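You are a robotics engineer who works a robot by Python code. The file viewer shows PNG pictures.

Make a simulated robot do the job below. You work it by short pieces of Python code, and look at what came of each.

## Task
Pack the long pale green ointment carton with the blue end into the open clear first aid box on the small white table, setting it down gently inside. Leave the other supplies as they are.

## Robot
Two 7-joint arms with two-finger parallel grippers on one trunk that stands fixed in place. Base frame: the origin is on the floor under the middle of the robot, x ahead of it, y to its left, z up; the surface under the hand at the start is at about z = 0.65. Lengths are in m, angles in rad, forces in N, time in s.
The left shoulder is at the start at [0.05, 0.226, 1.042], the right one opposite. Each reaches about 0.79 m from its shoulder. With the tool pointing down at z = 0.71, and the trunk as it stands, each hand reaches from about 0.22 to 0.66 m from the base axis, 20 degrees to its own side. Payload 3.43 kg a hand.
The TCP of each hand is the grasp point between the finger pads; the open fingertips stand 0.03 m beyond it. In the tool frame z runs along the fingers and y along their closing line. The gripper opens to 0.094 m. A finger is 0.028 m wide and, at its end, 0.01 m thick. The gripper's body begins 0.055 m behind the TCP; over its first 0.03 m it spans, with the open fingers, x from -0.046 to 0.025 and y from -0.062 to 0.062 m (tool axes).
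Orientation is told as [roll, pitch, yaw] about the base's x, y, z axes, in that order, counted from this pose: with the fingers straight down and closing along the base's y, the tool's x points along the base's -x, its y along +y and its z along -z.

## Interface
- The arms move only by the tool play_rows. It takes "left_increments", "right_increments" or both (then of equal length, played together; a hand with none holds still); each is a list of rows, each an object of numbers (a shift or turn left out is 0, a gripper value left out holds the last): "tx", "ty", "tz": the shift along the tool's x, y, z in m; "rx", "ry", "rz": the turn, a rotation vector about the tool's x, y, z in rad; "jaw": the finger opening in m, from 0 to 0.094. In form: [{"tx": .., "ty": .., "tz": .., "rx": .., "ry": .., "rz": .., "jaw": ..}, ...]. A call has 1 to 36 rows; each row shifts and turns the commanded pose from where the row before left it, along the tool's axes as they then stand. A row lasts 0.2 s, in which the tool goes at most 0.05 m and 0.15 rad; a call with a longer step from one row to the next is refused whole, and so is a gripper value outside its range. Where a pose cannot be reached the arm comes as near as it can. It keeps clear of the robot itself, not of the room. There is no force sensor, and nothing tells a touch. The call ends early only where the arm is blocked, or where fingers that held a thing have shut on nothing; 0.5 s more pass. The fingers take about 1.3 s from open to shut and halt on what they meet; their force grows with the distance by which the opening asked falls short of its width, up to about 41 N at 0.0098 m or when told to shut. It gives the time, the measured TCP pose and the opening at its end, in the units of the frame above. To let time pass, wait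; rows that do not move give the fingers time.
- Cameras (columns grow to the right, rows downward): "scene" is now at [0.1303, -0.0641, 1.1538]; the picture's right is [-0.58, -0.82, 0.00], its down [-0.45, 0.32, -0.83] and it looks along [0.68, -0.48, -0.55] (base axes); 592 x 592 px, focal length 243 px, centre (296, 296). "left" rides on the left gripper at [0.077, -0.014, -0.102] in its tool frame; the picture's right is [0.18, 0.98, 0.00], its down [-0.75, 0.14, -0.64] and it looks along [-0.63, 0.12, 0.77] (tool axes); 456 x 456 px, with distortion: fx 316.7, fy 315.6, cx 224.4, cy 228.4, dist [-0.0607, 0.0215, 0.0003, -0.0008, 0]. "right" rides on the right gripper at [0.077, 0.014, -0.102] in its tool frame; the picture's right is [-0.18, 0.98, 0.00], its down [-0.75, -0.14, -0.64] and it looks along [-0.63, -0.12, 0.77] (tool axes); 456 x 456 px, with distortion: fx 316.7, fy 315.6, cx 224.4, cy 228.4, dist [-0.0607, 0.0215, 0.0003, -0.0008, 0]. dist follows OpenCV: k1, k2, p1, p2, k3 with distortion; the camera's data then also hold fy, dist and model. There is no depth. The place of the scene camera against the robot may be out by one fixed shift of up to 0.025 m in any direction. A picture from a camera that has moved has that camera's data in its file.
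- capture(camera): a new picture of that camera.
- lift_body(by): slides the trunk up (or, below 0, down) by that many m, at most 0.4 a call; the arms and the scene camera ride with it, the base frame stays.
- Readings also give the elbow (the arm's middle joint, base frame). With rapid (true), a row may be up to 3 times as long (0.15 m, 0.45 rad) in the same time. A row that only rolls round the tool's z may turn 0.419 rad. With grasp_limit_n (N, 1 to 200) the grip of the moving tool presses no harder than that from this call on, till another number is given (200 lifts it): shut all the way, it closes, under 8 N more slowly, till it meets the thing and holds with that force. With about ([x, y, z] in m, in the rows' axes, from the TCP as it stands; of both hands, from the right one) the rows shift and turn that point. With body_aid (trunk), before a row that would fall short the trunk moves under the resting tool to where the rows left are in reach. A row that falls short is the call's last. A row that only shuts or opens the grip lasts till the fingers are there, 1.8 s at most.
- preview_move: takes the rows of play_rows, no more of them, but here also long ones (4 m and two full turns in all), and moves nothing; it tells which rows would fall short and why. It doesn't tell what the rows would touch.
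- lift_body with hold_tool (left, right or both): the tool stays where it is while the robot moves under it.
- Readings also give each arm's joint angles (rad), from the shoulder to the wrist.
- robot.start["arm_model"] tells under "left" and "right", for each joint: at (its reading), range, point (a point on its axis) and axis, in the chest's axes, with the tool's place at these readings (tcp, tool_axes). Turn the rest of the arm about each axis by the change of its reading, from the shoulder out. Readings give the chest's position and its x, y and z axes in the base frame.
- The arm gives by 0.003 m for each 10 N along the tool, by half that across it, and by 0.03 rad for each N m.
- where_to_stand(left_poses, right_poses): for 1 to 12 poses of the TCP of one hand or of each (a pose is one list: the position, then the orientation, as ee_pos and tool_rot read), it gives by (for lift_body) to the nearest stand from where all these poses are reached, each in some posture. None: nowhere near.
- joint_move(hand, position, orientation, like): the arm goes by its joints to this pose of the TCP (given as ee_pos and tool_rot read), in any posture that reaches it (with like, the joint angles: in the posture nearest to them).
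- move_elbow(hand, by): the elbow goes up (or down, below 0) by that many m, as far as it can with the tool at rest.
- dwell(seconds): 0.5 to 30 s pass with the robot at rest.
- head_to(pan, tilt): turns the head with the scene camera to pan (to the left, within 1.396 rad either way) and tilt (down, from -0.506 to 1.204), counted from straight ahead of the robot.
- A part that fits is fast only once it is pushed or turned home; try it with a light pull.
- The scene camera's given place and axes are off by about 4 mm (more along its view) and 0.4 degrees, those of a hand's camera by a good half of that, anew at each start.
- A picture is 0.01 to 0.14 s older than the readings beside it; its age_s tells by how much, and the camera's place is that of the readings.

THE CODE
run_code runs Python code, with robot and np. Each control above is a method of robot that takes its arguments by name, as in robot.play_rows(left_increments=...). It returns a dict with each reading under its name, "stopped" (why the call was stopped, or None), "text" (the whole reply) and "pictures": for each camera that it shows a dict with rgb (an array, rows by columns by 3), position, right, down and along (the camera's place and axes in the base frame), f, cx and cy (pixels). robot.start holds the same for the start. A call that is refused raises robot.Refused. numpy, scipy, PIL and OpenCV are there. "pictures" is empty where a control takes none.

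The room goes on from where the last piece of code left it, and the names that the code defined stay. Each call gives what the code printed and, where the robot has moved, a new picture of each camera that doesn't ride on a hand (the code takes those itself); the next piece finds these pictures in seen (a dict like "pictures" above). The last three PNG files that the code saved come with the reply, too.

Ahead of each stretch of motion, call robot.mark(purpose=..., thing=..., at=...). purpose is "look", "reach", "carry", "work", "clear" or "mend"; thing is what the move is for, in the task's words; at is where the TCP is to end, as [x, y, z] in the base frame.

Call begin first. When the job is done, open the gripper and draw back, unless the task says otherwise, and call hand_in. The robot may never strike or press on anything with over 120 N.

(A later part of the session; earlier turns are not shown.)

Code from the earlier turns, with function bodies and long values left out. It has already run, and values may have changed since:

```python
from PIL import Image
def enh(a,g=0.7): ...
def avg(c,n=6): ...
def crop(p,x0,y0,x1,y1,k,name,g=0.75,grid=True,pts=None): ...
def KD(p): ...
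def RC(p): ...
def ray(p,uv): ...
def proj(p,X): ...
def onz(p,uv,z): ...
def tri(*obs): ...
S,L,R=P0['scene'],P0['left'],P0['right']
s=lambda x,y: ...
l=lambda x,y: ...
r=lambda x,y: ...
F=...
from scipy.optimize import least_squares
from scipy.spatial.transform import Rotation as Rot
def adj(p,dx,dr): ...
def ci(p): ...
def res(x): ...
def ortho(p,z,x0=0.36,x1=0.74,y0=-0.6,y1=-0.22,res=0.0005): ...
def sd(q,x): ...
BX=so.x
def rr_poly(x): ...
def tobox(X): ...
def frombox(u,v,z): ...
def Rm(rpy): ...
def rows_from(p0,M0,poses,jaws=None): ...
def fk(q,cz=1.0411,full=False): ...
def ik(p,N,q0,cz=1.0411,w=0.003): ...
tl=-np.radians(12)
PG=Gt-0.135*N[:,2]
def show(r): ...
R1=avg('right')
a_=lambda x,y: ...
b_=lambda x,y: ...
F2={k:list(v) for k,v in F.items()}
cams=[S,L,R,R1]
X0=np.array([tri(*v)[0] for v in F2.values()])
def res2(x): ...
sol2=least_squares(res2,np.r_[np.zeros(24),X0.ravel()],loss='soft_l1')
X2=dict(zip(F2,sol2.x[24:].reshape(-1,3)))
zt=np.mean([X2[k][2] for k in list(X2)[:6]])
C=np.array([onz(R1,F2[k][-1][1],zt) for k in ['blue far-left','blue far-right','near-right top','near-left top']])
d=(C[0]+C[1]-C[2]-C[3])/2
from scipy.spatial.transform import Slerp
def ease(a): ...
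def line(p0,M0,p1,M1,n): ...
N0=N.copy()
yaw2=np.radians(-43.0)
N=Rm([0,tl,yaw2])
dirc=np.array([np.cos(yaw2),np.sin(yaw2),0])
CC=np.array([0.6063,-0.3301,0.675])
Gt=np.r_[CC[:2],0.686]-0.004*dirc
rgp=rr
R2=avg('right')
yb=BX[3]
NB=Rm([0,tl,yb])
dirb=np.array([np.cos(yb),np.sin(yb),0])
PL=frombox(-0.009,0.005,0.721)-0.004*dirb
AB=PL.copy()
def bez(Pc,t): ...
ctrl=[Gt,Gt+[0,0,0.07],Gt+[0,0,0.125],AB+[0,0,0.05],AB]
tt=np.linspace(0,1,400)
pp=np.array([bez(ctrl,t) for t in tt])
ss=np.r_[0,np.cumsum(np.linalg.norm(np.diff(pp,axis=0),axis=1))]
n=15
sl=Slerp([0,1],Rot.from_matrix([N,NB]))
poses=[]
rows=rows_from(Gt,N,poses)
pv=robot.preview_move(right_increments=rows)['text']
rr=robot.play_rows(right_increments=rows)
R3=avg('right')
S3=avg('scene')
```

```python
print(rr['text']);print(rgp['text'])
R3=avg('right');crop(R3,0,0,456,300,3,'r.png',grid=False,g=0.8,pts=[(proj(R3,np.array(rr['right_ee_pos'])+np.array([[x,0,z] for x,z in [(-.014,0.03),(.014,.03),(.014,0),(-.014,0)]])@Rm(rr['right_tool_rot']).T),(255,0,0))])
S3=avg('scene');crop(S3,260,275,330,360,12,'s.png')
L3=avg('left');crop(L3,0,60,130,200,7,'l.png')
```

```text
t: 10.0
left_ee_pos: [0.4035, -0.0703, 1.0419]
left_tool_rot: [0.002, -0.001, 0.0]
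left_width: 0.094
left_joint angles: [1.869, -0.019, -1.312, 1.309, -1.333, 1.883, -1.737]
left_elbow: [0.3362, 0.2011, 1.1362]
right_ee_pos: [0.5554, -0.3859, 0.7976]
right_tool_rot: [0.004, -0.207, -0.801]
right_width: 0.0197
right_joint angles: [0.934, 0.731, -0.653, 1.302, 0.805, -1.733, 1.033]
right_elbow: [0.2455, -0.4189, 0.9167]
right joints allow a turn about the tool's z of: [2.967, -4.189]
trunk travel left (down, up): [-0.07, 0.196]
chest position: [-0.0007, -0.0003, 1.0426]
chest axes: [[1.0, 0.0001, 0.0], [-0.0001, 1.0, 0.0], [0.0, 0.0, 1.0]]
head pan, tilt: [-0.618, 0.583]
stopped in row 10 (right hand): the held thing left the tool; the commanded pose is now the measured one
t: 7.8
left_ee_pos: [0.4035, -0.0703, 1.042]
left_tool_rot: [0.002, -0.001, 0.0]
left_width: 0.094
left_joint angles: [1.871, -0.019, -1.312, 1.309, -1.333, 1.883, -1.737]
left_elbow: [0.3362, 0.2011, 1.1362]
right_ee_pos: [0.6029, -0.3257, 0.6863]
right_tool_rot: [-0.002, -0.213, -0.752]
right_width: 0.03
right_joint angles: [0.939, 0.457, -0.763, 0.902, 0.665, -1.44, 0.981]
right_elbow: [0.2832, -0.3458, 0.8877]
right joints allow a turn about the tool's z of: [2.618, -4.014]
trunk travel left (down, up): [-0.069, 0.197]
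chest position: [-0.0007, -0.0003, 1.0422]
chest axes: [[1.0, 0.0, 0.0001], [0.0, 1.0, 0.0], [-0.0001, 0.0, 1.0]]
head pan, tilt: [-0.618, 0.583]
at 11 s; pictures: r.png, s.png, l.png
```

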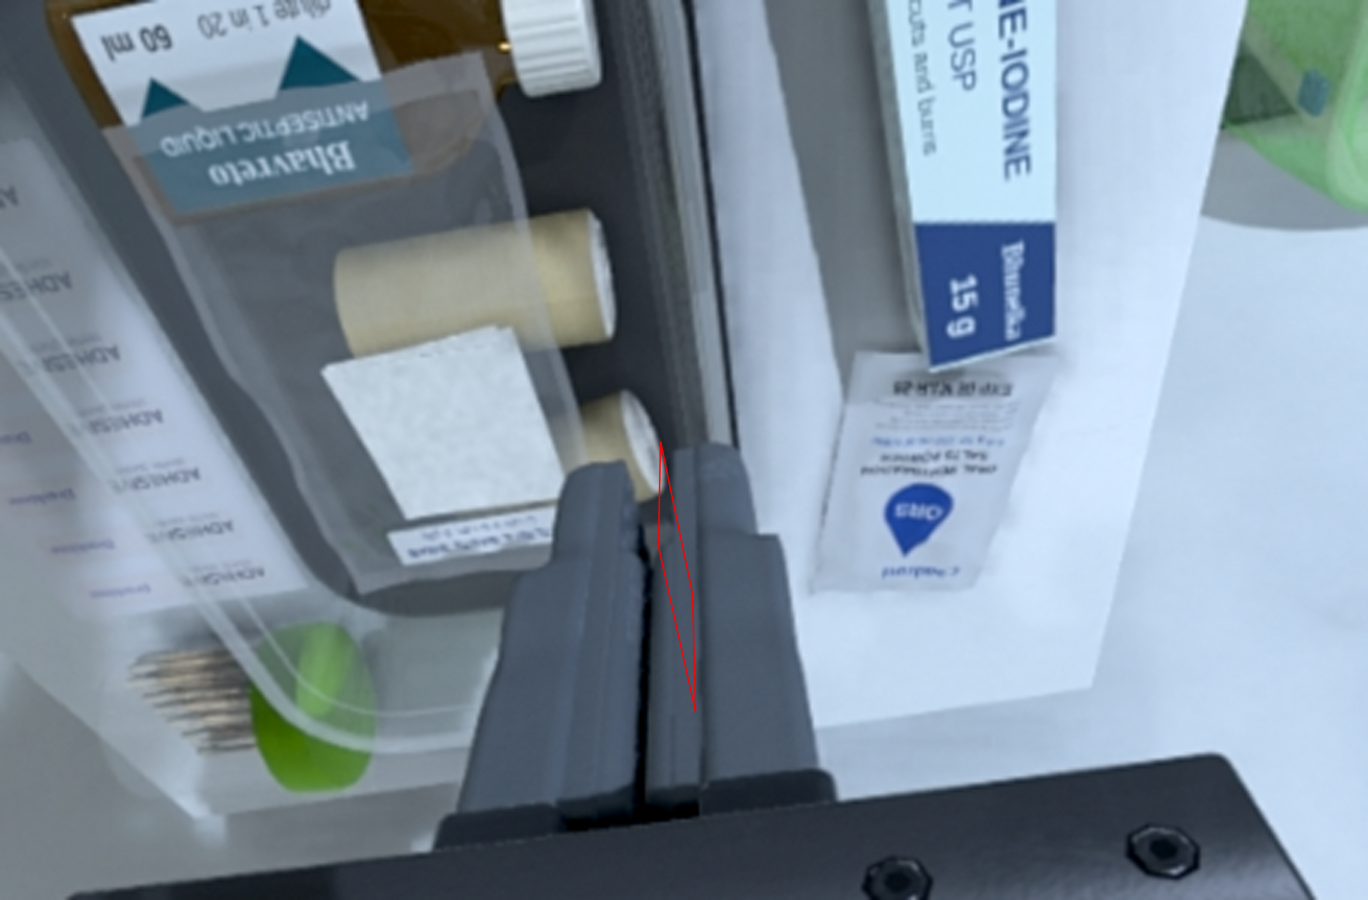

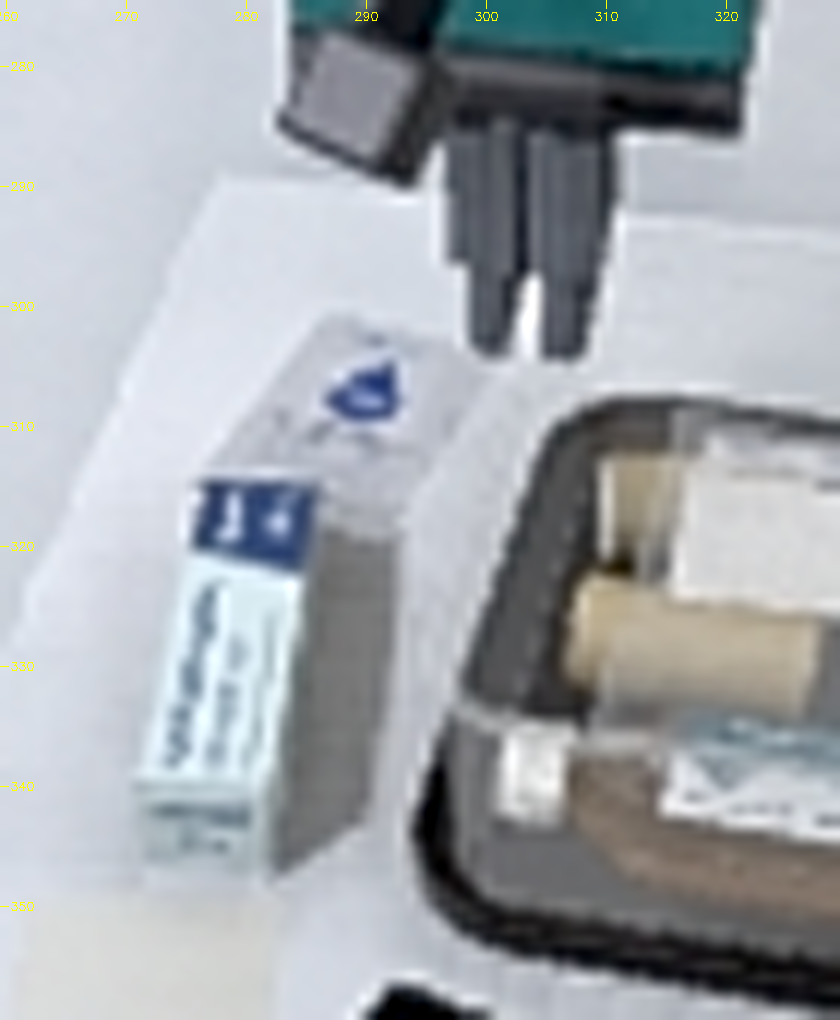

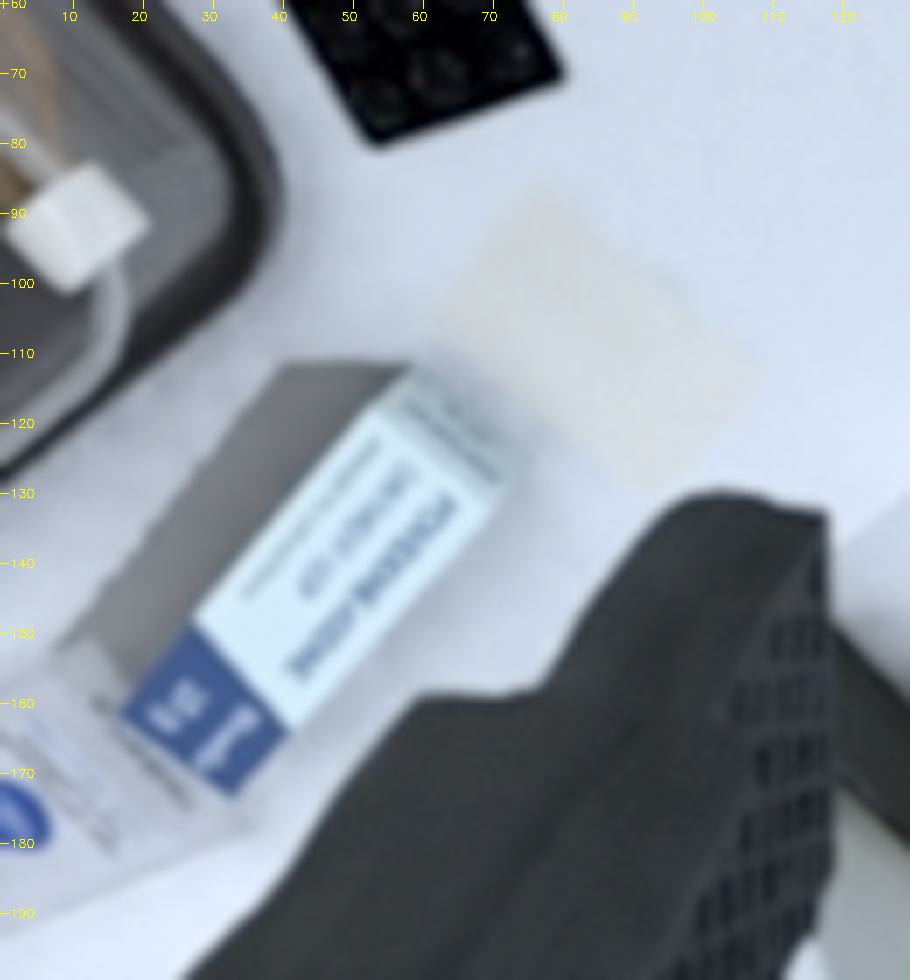

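```python
crop(S3,55,180,235,315,7,'s.png',g=0.6)
crop(R3,140,130,300,290,6,'r.png',g=0.6)
Mg=Rm(rgp['right_tool_rot']);pg=np.array(rgp['right_ee_pos'])
crop(R2,100,20,330,300,4,'l.png',g=0.7,pts=[(proj(R2,pg+np.array([[x,y,z] for x,z in [(-.014,0.03),(.014,.03),(.014,0),(-.014,0)]])@Mg.T),(255,0,0)) for y in (-.015,.015)])
```

```text
at 11 s; pictures: s.png, r.png, l.png
```

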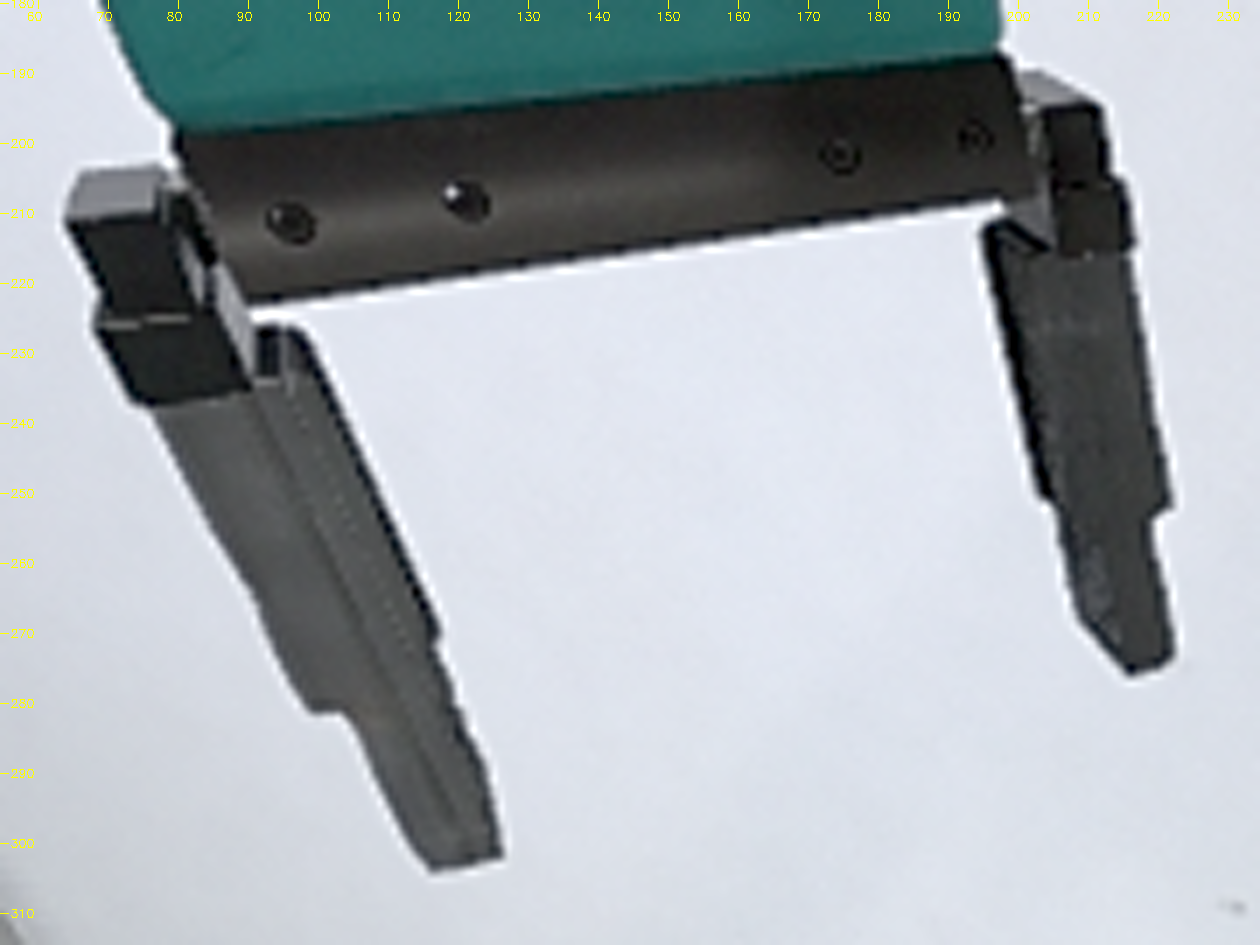

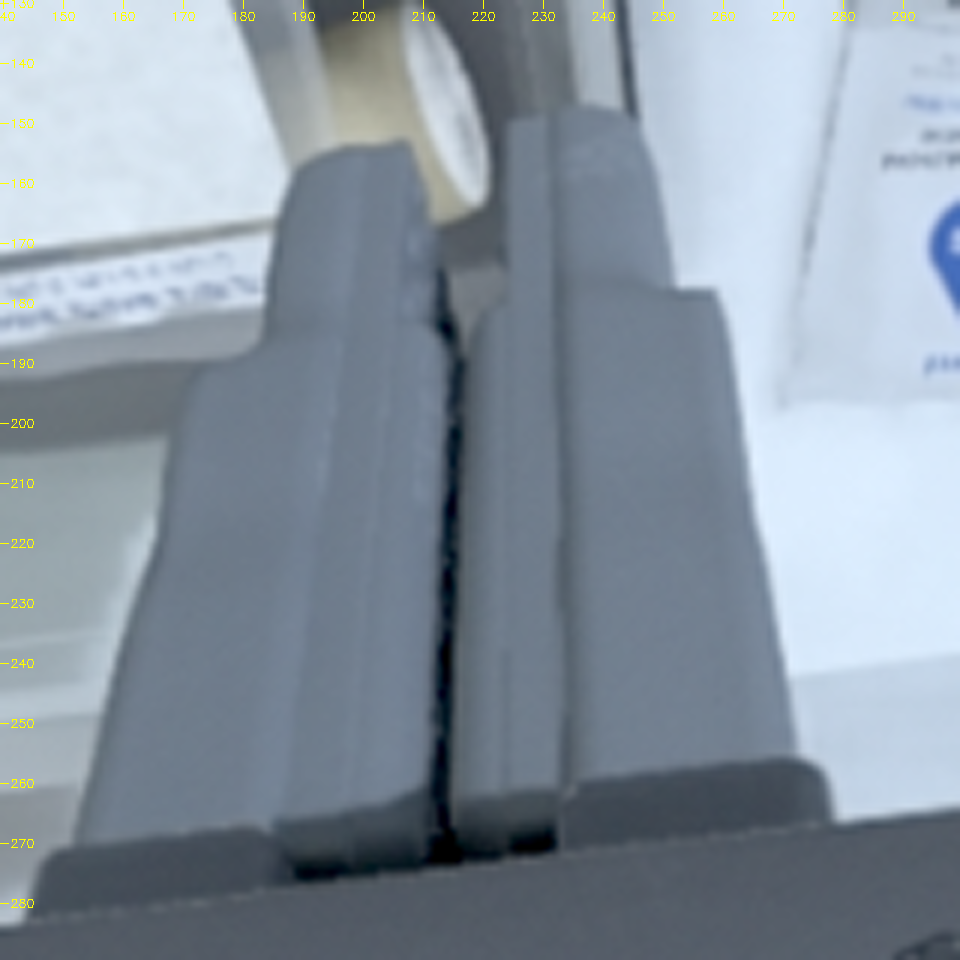

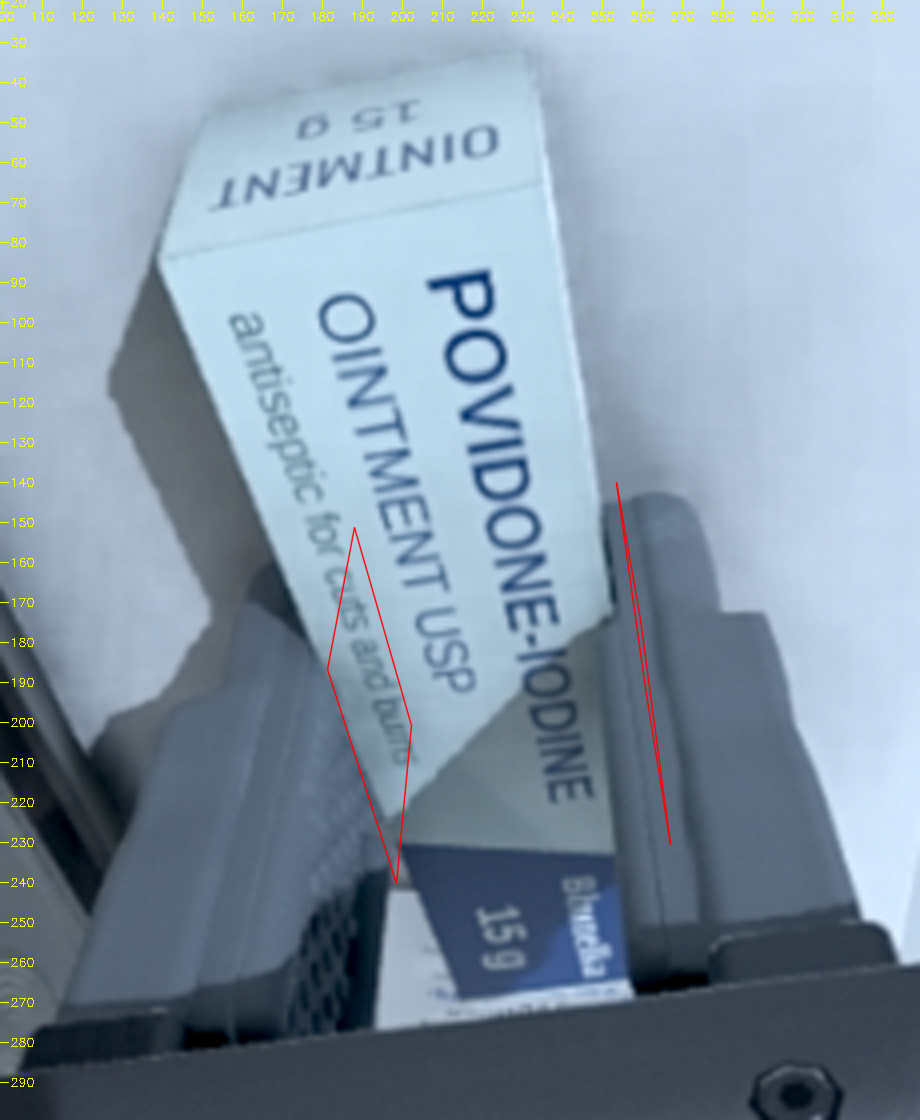

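```python
g_=lambda x,y:(R2,(100+x/4-.5,20+y/4-.5))
h_=lambda x,y:(R3,(x/3-.5,y/3-.5))
l3=lambda x,y:(x/7-.5,60+y/7-.5)
for k,o in {'near-left top':[a_(406,122),g_(548,181)],'near-right top':[a_(125,186),g_(158,259)],'near-left bot':[a_(392,42),g_(527,50)],'near-right bot':[a_(133,106),g_(205,114)],'bg right':[a_(273,765),g_(400,843)]}.items(): print(k,*tri(*o))
# contents from the wide baseline views
for k,o in {'gauze3':[r(386,492),b_(264,642),h_(322,371)],'gauze2':[r(298,611),b_(402,832),h_(408,519)],'gauze4':[r(517,572),b_(517,593),h_(511,328)],'tri':[r(603,365),b_(192,254),h_(299,35)],'pack nl':[r(680,460),b_(430,281),h_(481,52)],'pack fr':[r(187,626),h_(359,592)],'label a':[r(517,249),h_(72,16)],'label c':[r(580,457),b_(366,406),h_(412,171)],'tag':[r(249,637),h_(404,563)],'drop tip':[r(502,888),(R1,(463/2-.5,412/2-.5)),h_(905,557)]}.items():
    X,e=tri(*o);print(k,X,tobox(X),e)
Lb=adj(L3,sol2.x[6:9],sol2.x[9:12])
CL=np.array([onz(Lb,l3(*a),0.675) for a in [(234,799),(121,715),(377,405),(497,497)]]);print(CL)
CR=np.array([onz(R3,h_(*a)[1],0.675) for a in [(1055,337),(930,369),(913,221),(887,2),(1057,2),(1055,223)]]);print(CR)
d1=CR[1]-CR[3];d2=CR[0]-CR[4]
ang=[np.degrees(np.arctan2(d[1],d[0])) for d in (d1,d2,CL[0]+CL[1]-CL[2]-CL[3])];print(ang)
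yaw3=np.radians(np.mean(ang[:2]));dir3=np.array([np.cos(yaw3),np.sin(yaw3),0])
C3=(CR[0]+CR[1])/2-0.0575*dir3;print(C3,CL.mean(0),tobox(C3),np.linalg.norm(CR[0]-CR[1]))
```

```text
near-left top [ 0.5729 -0.2789  0.6807] [array([-1.6,  0.1]), array([ 3.5, -0.1])]
near-right top [ 0.5527 -0.3006  0.6803] [array([-0.4, -0.4]), array([0.9, 0.8])]
near-left bot [ 0.5699 -0.2762  0.6681] [array([-1.6, -0.2]), array([3.5, 0.4])]
near-right bot [ 0.5534 -0.3015  0.652 ] [array([-0.2, -0.3]), array([0.4, 0.6])]
bg right [ 0.6082 -0.3531  0.6769] [array([-0.7, -0.1]), array([1.1, 0.1])]
gauze3 [ 0.5069 -0.455   0.6828] [-0.0045 -0.0248  0.6828] [array([-0.2,  0.3]), array([-0.1,  0.3]), array([-0.1, -1.1])]
gauze2 [ 0.5411 -0.4877  0.6837] [ 0.0427 -0.0212  0.6837] [array([-0.1,  0.4]), array([0.1, 0. ]), array([-0.5, -0.7])]
gauze4 [ 0.5401 -0.422   0.6817] [-0.0069  0.0219  0.6817] [array([-0.1, -0.1]), array([-0.2,  0.9]), array([ 0.5, -1.2])]
tri [ 0.4807 -0.3906  0.6797] [-0.0699 -0.0013  0.6797] [array([-0., -0.]), array([0. , 0.3]), array([ 0.1, -0.4])]
pack nl [ 0.5101 -0.373   0.6848] [-0.0634  0.0323  0.6848] [array([-0.2, -0.1]), array([-0.5,  0.7]), array([ 1.1, -1.2])]
pack fr [ 0.5396 -0.5212  0.6844] [ 0.0667 -0.0447  0.6844] [array([-0.1,  0.3]), array([-0.2, -0.4])]
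label a [ 0.4452 -0.4094  0.6795] [-0.0796 -0.0403  0.6795] [array([-0.2,  0.2]), array([-0.3, -0.7])]
label c [ 0.5076 -0.4007  0.6808] [-0.0444  0.0119  0.6808] [array([-0.7,  0.7]), array([-1.2, -0. ]), array([ 1. , -2.4])]
tag [ 0.5468 -0.5039  0.6841] [ 0.0585 -0.0278  0.6841] [array([-0. ,  0.1]), array([-0.1, -0.1])]
drop tip [ 0.6967 -0.4457  0.65  ] [0.1153 0.1227 0.65  ] [array([-0.1,  0.3]), array([-0.1,  0.4]), array([-0., -1.])]
[[ 0.6539 -0.3564  0.675 ]
 [ 0.6345 -0.3793  0.675 ]
 [ 0.5453 -0.3067  0.675 ]
 [ 0.5625 -0.283   0.675 ]]
[[ 0.6546 -0.3569  0.675 ]
 [ 0.6349 -0.3806  0.675 ]
 [ 0.6042 -0.3556  0.675 ]
 [ 0.5702 -0.3278  0.675 ]
 [ 0.5972 -0.3095  0.675 ]
 [ 0.6314 -0.338   0.675 ]]
[np.float64(-39.20453891305797), np.float64(-39.47784032078622), np.float64(-38.95661675241257)]
[ 0.6003 -0.3323  0.675 ] [ 0.5991 -0.3313  0.675 ] [-0.0335  0.1266  0.675 ] 0.030898044741262492
at 11 s; pictures: none, as the robot has not moved
```

```python
def curve(ctrl,M0,M1,n):
    tt=np.linspace(0,1,400);pp=np.array([bez(ctrl,t) for t in tt]);ss=np.r_[0,np.cumsum(np.linalg.norm(np.diff(pp,axis=0),axis=1))]
    sl=Slerp([0,1],Rot.from_matrix([M0,M1]));poses=[]
    for a in np.arange(1,n+1)/n:
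        p=bez(ctrl,np.interp(ease(a)*ss[-1],ss,tt)); f=min(1,np.linalg.norm((p-ctrl[0])[:2])/np.linalg.norm((ctrl[-1]-ctrl[0])[:2]))
        poses.append((p,sl(f).as_matrix()))
    return poses
pc=np.array(rr['right_ee_pos']);Mc=Rm(rr['right_tool_rot'])
N3=Rm([0,tl,yaw3]);G3=np.r_[C3[:2],0.684]-0.004*dir3+0.0005*N3[:,1]
poses=curve([pc,np.r_[G3[:2],0.80],np.r_[G3[:2],0.78],G3],Mc,N3,12)
for p,_ in poses:
    b=tobox(p);print(b); assert p[2]-0.033>0.73 or b[1]-0.042>0.075
rows=rows_from(pc,Mc,poses,[0.054]+[None]*11)
pv=robot.preview_move(right_increments=rows)['text'];print(pv)
assert 'would fall short' not in pv
robot.mark(purpose='mend',thing='ointment carton',at=[float(v) for v in G3])
rr=robot.play_rows(right_increments=rows,grasp_limit_n=24);show(rr)
assert rr['stopped'] is None and np.linalg.norm(np.array(rr['right_ee_pos'])-G3)<0.004 and rr['right_width']>0.05
R4=avg('right',2);crop(R4,70,0,370,300,3,'a.png',grid=False,g=0.8)
rr=robot.play_rows(right_increments=[{'jaw':0.0}],grasp_limit_n=24);show(rr);rgp=rr
R5=avg('right',2);crop(R5,70,0,370,300,3,'b.png',grid=False,g=0.8)
```

```text
[-0.0242  0.0606  0.7977]
[-0.0259  0.0693  0.7978]
[-0.0286  0.0824  0.7972]
[-0.0319  0.0986  0.794 ]
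[-0.035   0.114   0.7836]
[-0.0366  0.1223  0.7654]
[-0.0372  0.1252  0.7454]
[-0.0374  0.1262  0.7264]
[-0.0375  0.1265  0.7095]
[-0.0375  0.1265  0.6961]
[-0.0375  0.1265  0.6872]
[-0.0375  0.1265  0.684 ]
every row is in reach
{'stopped': None, 't': 13.5, 'right_ee_pos': [0.5974, -0.3286, 0.6851], 'right_tool_rot': [0.002, -0.211, -0.685], 'right_width': 0.0534, 'right_joint angles': [0.913, 0.48, -0.752, 0.941, 0.677, -1.431, 0.916], 'right_elbow': [0.2767, -0.3554, 0.8864], "right joints allow a turn about the tool's z of": [2.618, -4.014], 'chest position': [-0.0006, -0.0003, 1.0426]}
{'stopped': None, 't': 15.0, 'right_ee_pos': [0.5986, -0.3294, 0.6858], 'right_tool_rot': [0.002, -0.211, -0.685], 'right_width': 0.0279, 'right_joint angles': [0.915, 0.478, -0.752, 0.939, 0.675, -1.433, 0.916], 'right_elbow': [0.2767, -0.3554, 0.8864], "right joints allow a turn about the tool's z of": [2.618, -4.014], 'chest position': [-0.0009, -0.0002, 1.0426]}
at 15 s; pictures: scene, a.png, b.png
```

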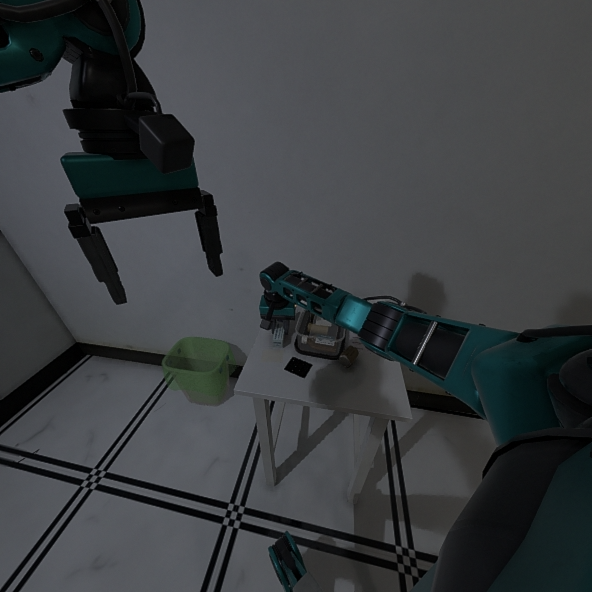

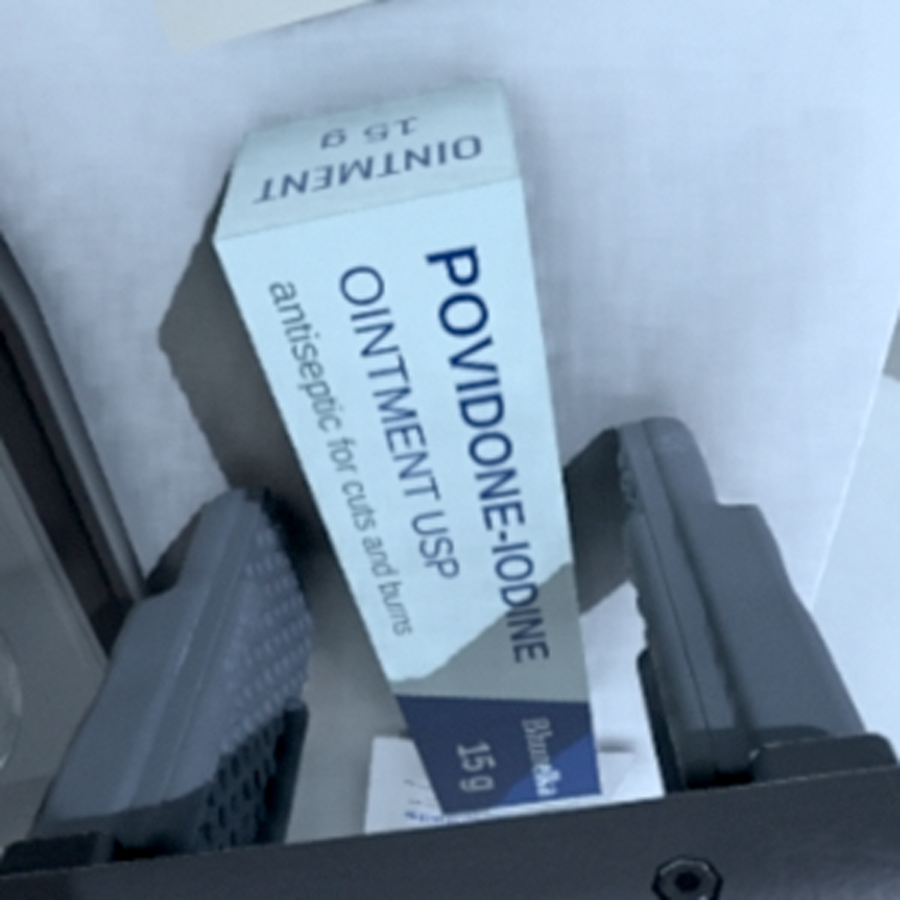

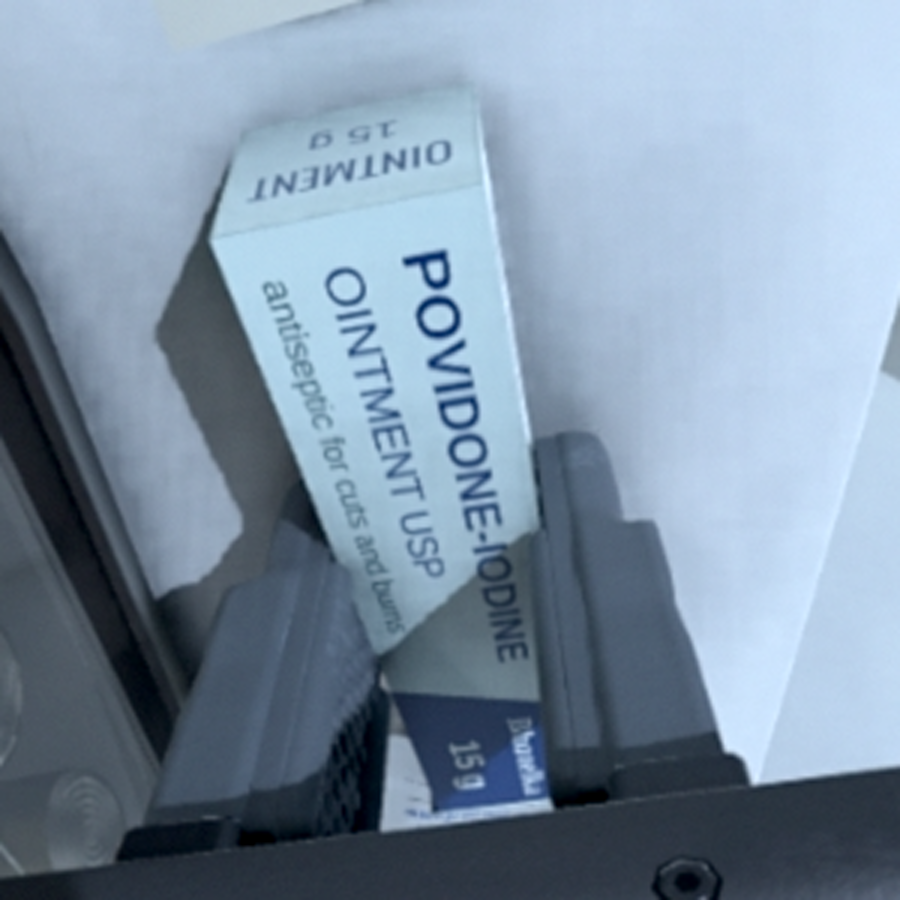

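```python
U=G3+[0,0,0.03]
PL=frombox(-0.009,0.005,0.720)-0.004*dirb
robot.mark(purpose='carry',thing='ointment carton',at=[float(v) for v in PL])
rr=robot.play_rows(right_increments=rows_from(G3,N3,line(G3,N3,U,N3,4)));show(rr)
R6=avg('right',2);crop(R6,70,0,370,300,3,'b.png',grid=False,g=0.8)
```

```text
{'stopped': None, 't': 16.2, 'right_ee_pos': [0.5978, -0.3287, 0.7163], 'right_tool_rot': [0.001, -0.211, -0.685], 'right_width': 0.0267, 'right_joint angles': [0.934, 0.506, -0.735, 1.019, 0.686, -1.515, 0.932], 'right_elbow': [0.2794, -0.3623, 0.8937], "right joints allow a turn about the tool's z of": [2.793, -4.014], 'chest position': [-0.0007, -0.0003, 1.0426]}
at 16 s; pictures: scene, b.png
```

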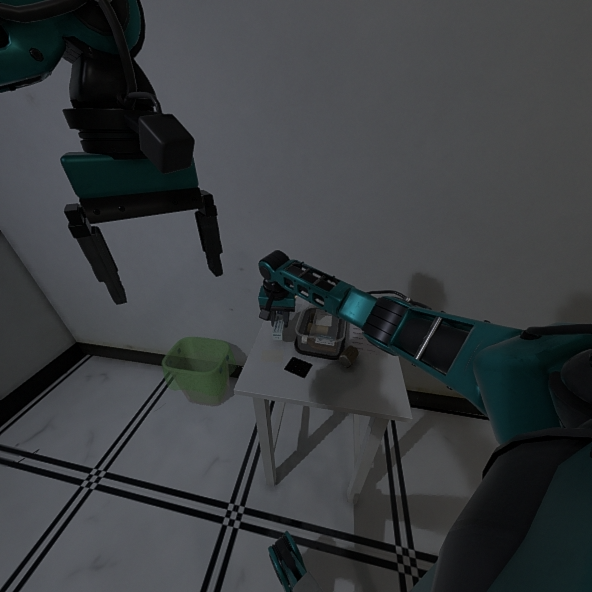

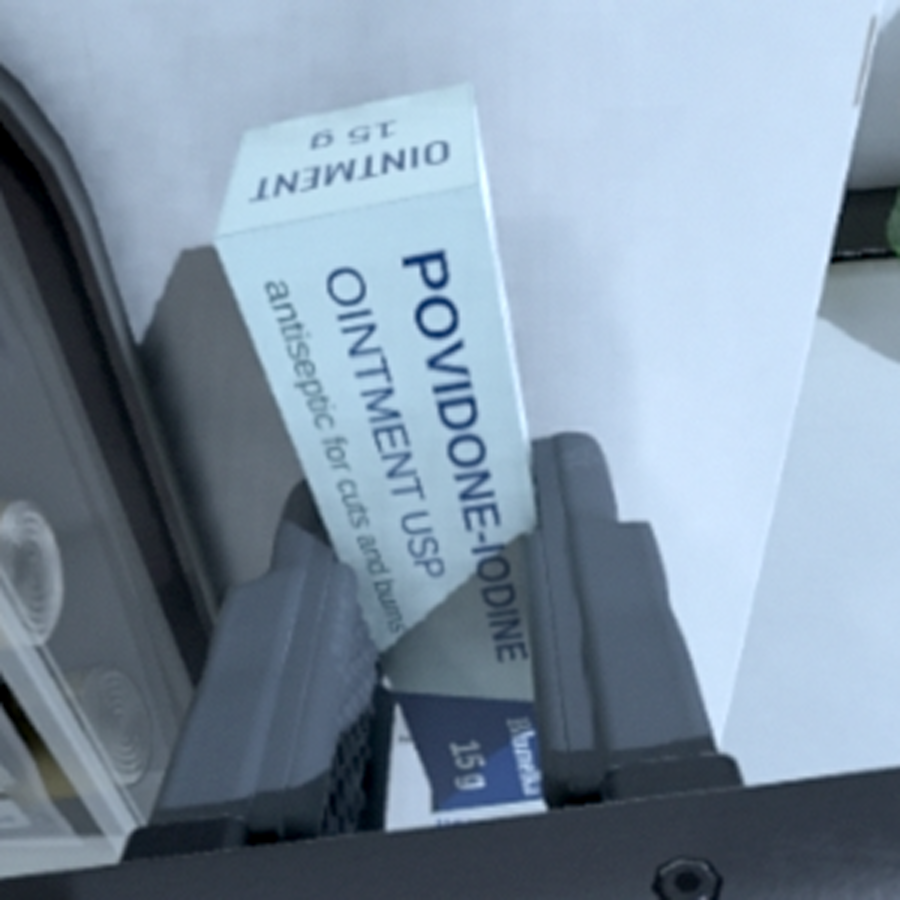

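```python
rr=robot.dwell(seconds=0.5);show(rr)
R7=avg('right',2);crop(R7,70,0,370,300,3,'b.png',grid=False,g=0.8)
```

```text
{'stopped': None, 't': 16.7, 'right_ee_pos': [0.5979, -0.3286, 0.7161], 'right_tool_rot': [0.001, -0.211, -0.685], 'right_width': 0.0267, 'right_joint angles': [0.934, 0.506, -0.735, 1.019, 0.686, -1.515, 0.932], 'right_elbow': [0.2794, -0.3623, 0.8937], 'chest position': [-0.0007, -0.0003, 1.0426]}
at 17 s; pictures: scene, b.png
```

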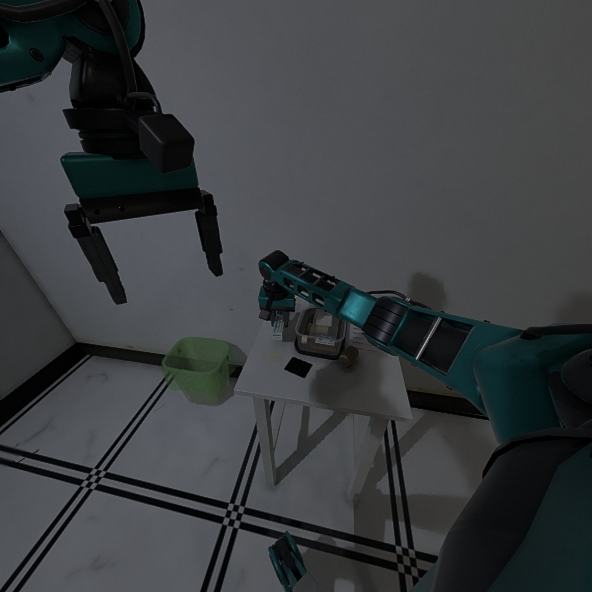

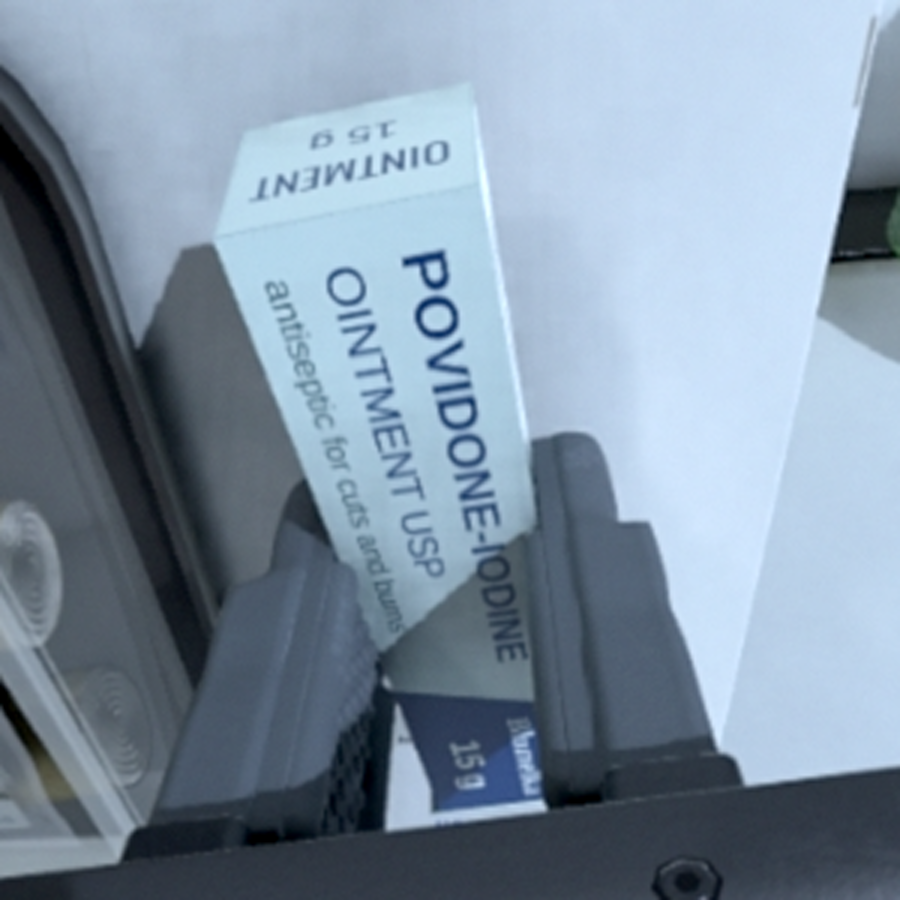

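```python
PL=frombox(-0.009,0.004,0.718)-0.004*dirb
AB=PL.copy();AB[2]=0.758
poses=curve([U,U+[0,0,0.05],U+[0,0,0.09],AB+[0,0,0.055],AB],N3,NB,15)
for p,_ in poses:
    b=tobox(p); assert not(0.04<b[1]<0.10) or p[2]-0.036>0.737,b
rows=rows_from(U,N3,poses)
pv=robot.preview_move(right_increments=rows)['text'];print(pv)
assert 'would fall short' not in pv
robot.mark(purpose='carry',thing='ointment carton',at=[float(v) for v in PL])
rr=robot.play_rows(right_increments=rows);show(rr)
R8=avg('right',3);crop(R8,0,0,456,300,3,'r.png',grid=False,g=0.9,pts=[(proj(R8,rr_poly(BX)),(255,0,0)),(proj(R8,[frombox(-0.009+a*.0575,0.005+b*.0155,0.683) for a,b in [(1,1),(1,-1),(-1,-1),(-1,1)]]),(0,255,0))])
S8=avg('scene');crop(S8,255,255,385,385,7,'s.png')
```

```text
every row is in reach
{'stopped': None, 't': 20.1, 'right_ee_pos': [0.5235, -0.4302, 0.759], 'right_tool_rot': [0.002, -0.214, -0.837], 'right_width': 0.0267, 'right_joint angles': [0.768, 0.838, -0.583, 1.36, 0.817, -1.641, 1.023], 'right_elbow': [0.2056, -0.4466, 0.9042], "right joints allow a turn about the tool's z of": [3.142, -4.189], 'chest position': [0.0001, -0.0, 1.043]}
at 20 s; pictures: scene, r.png, s.png
```

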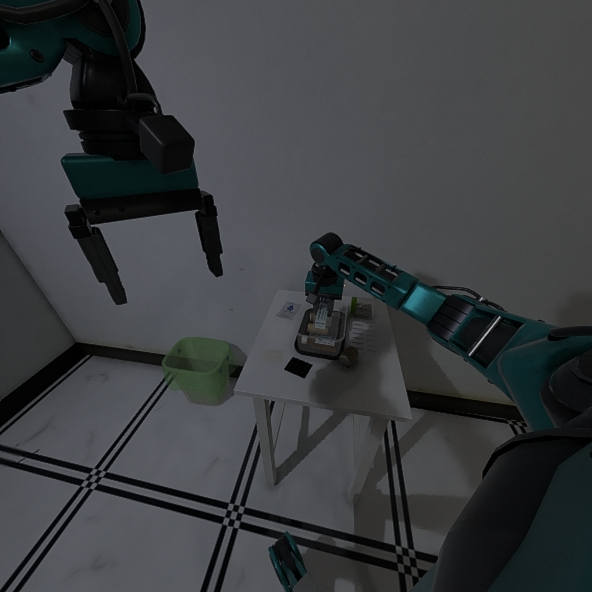

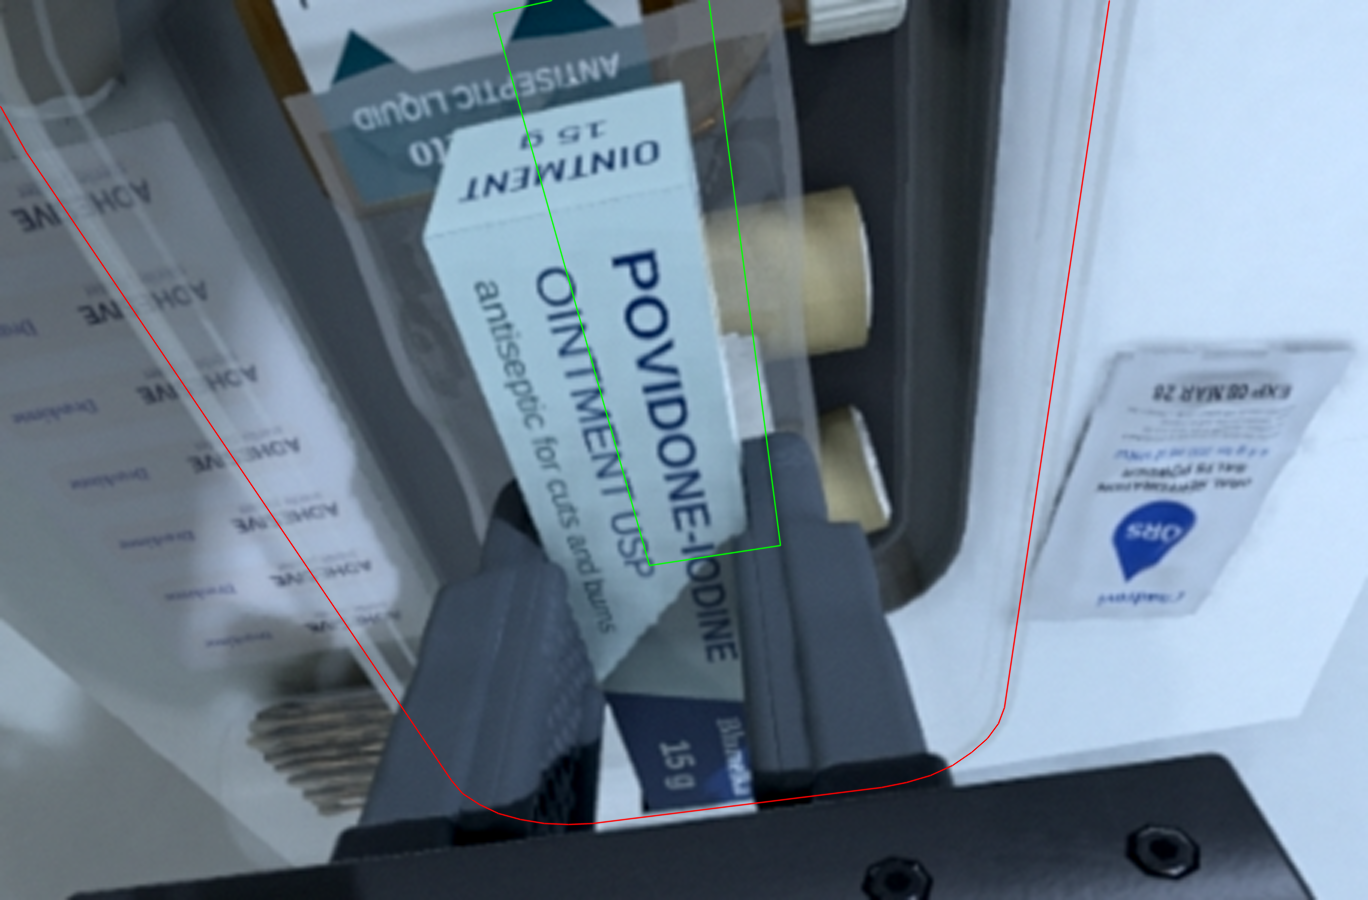

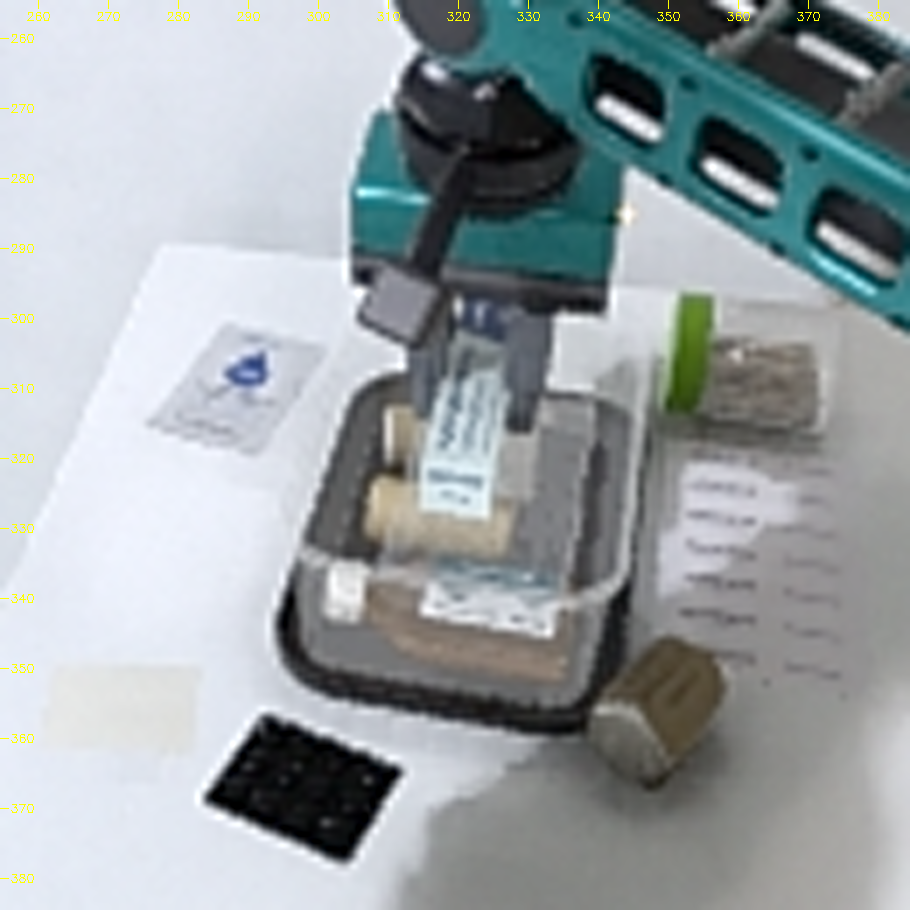

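```python
PL[2]=0.7185
zs=[0.755,0.748,0.740,0.733,0.728,0.724,0.7215,0.7197,0.7185]
poses=[(np.r_[PL[:2],z],NB) for z in zs]
robot.mark(purpose='carry',thing='ointment carton',at=[float(v) for v in PL])
rr=robot.play_rows(right_increments=rows_from(AB,NB,poses));show(rr)
R9=avg('right',3);crop(R9,0,0,456,300,3,'r.png',grid=False,g=0.9)
S9=avg('scene');crop(S9,255,255,385,385,7,'s.png')
```

```text
{'stopped': None, 't': 22.3, 'right_ee_pos': [0.5231, -0.429, 0.7203], 'right_tool_rot': [-0.002, -0.215, -0.837], 'right_width': 0.0267, 'right_joint angles': [0.724, 0.824, -0.623, 1.314, 0.806, -1.541, 1.031], 'right_elbow': [0.2083, -0.4393, 0.8926], "right joints allow a turn about the tool's z of": [2.967, -4.189], 'chest position': [-0.0001, 0.0001, 1.0425]}
at 24 s; pictures: scene, r.png, s.png
```

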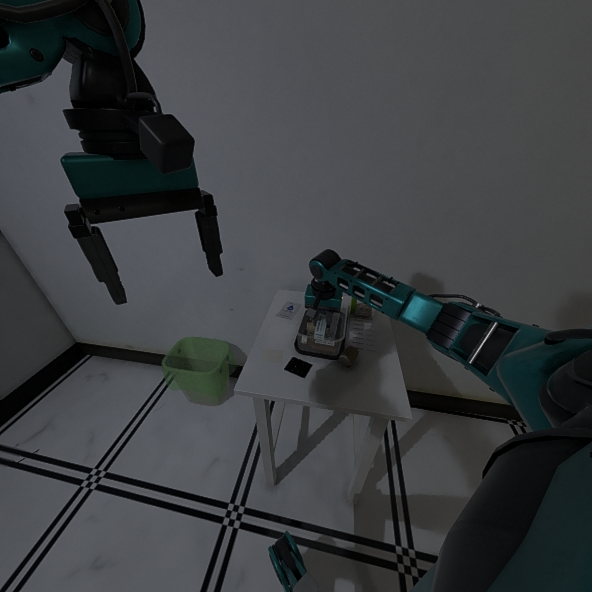

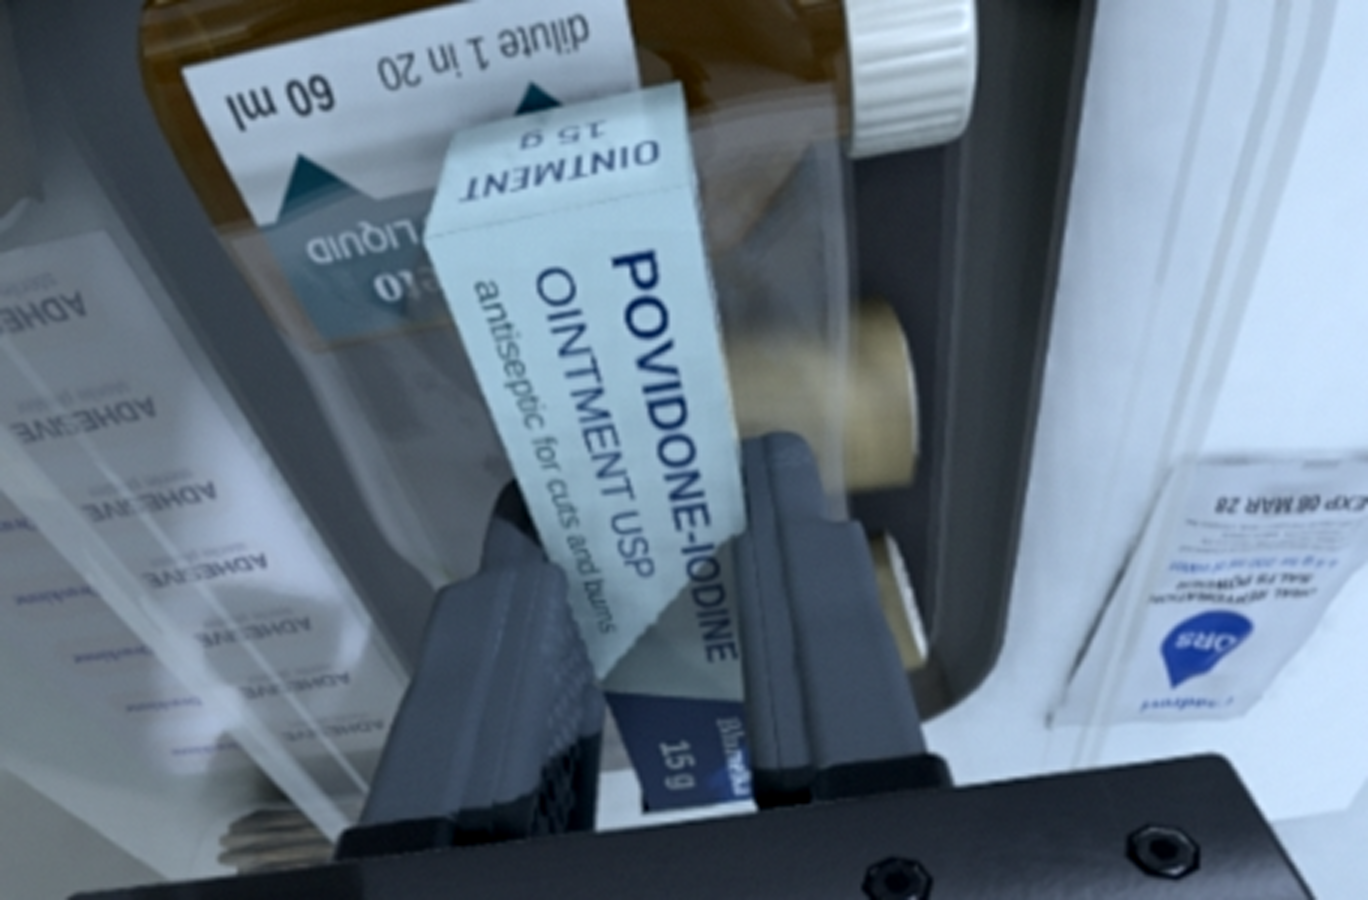

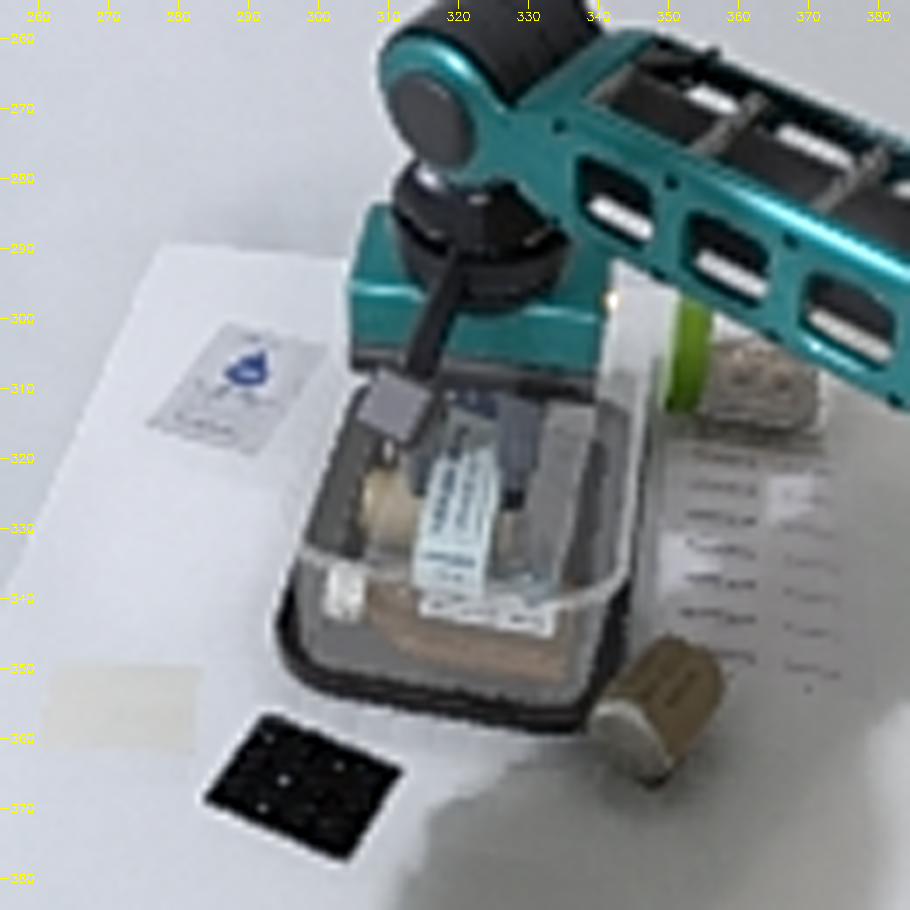

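```python
A=[robot.capture(camera='right')['pictures']['right'] for i in range(6)]
Image.fromarray(np.vstack([np.hstack([enh(a['rgb'][0:240,40:340],0.8) for a in A[i:i+3]]) for i in (0,3)])).resize((1800,960),Image.BICUBIC).save('r.png')
S9=avg('scene',3);crop(S9,280,295,360,365,12,'s.png')
crop(S8,280,295,360,365,12,'s0.png')
```

```text
at 24 s; pictures: r.png, s.png, s0.png
```

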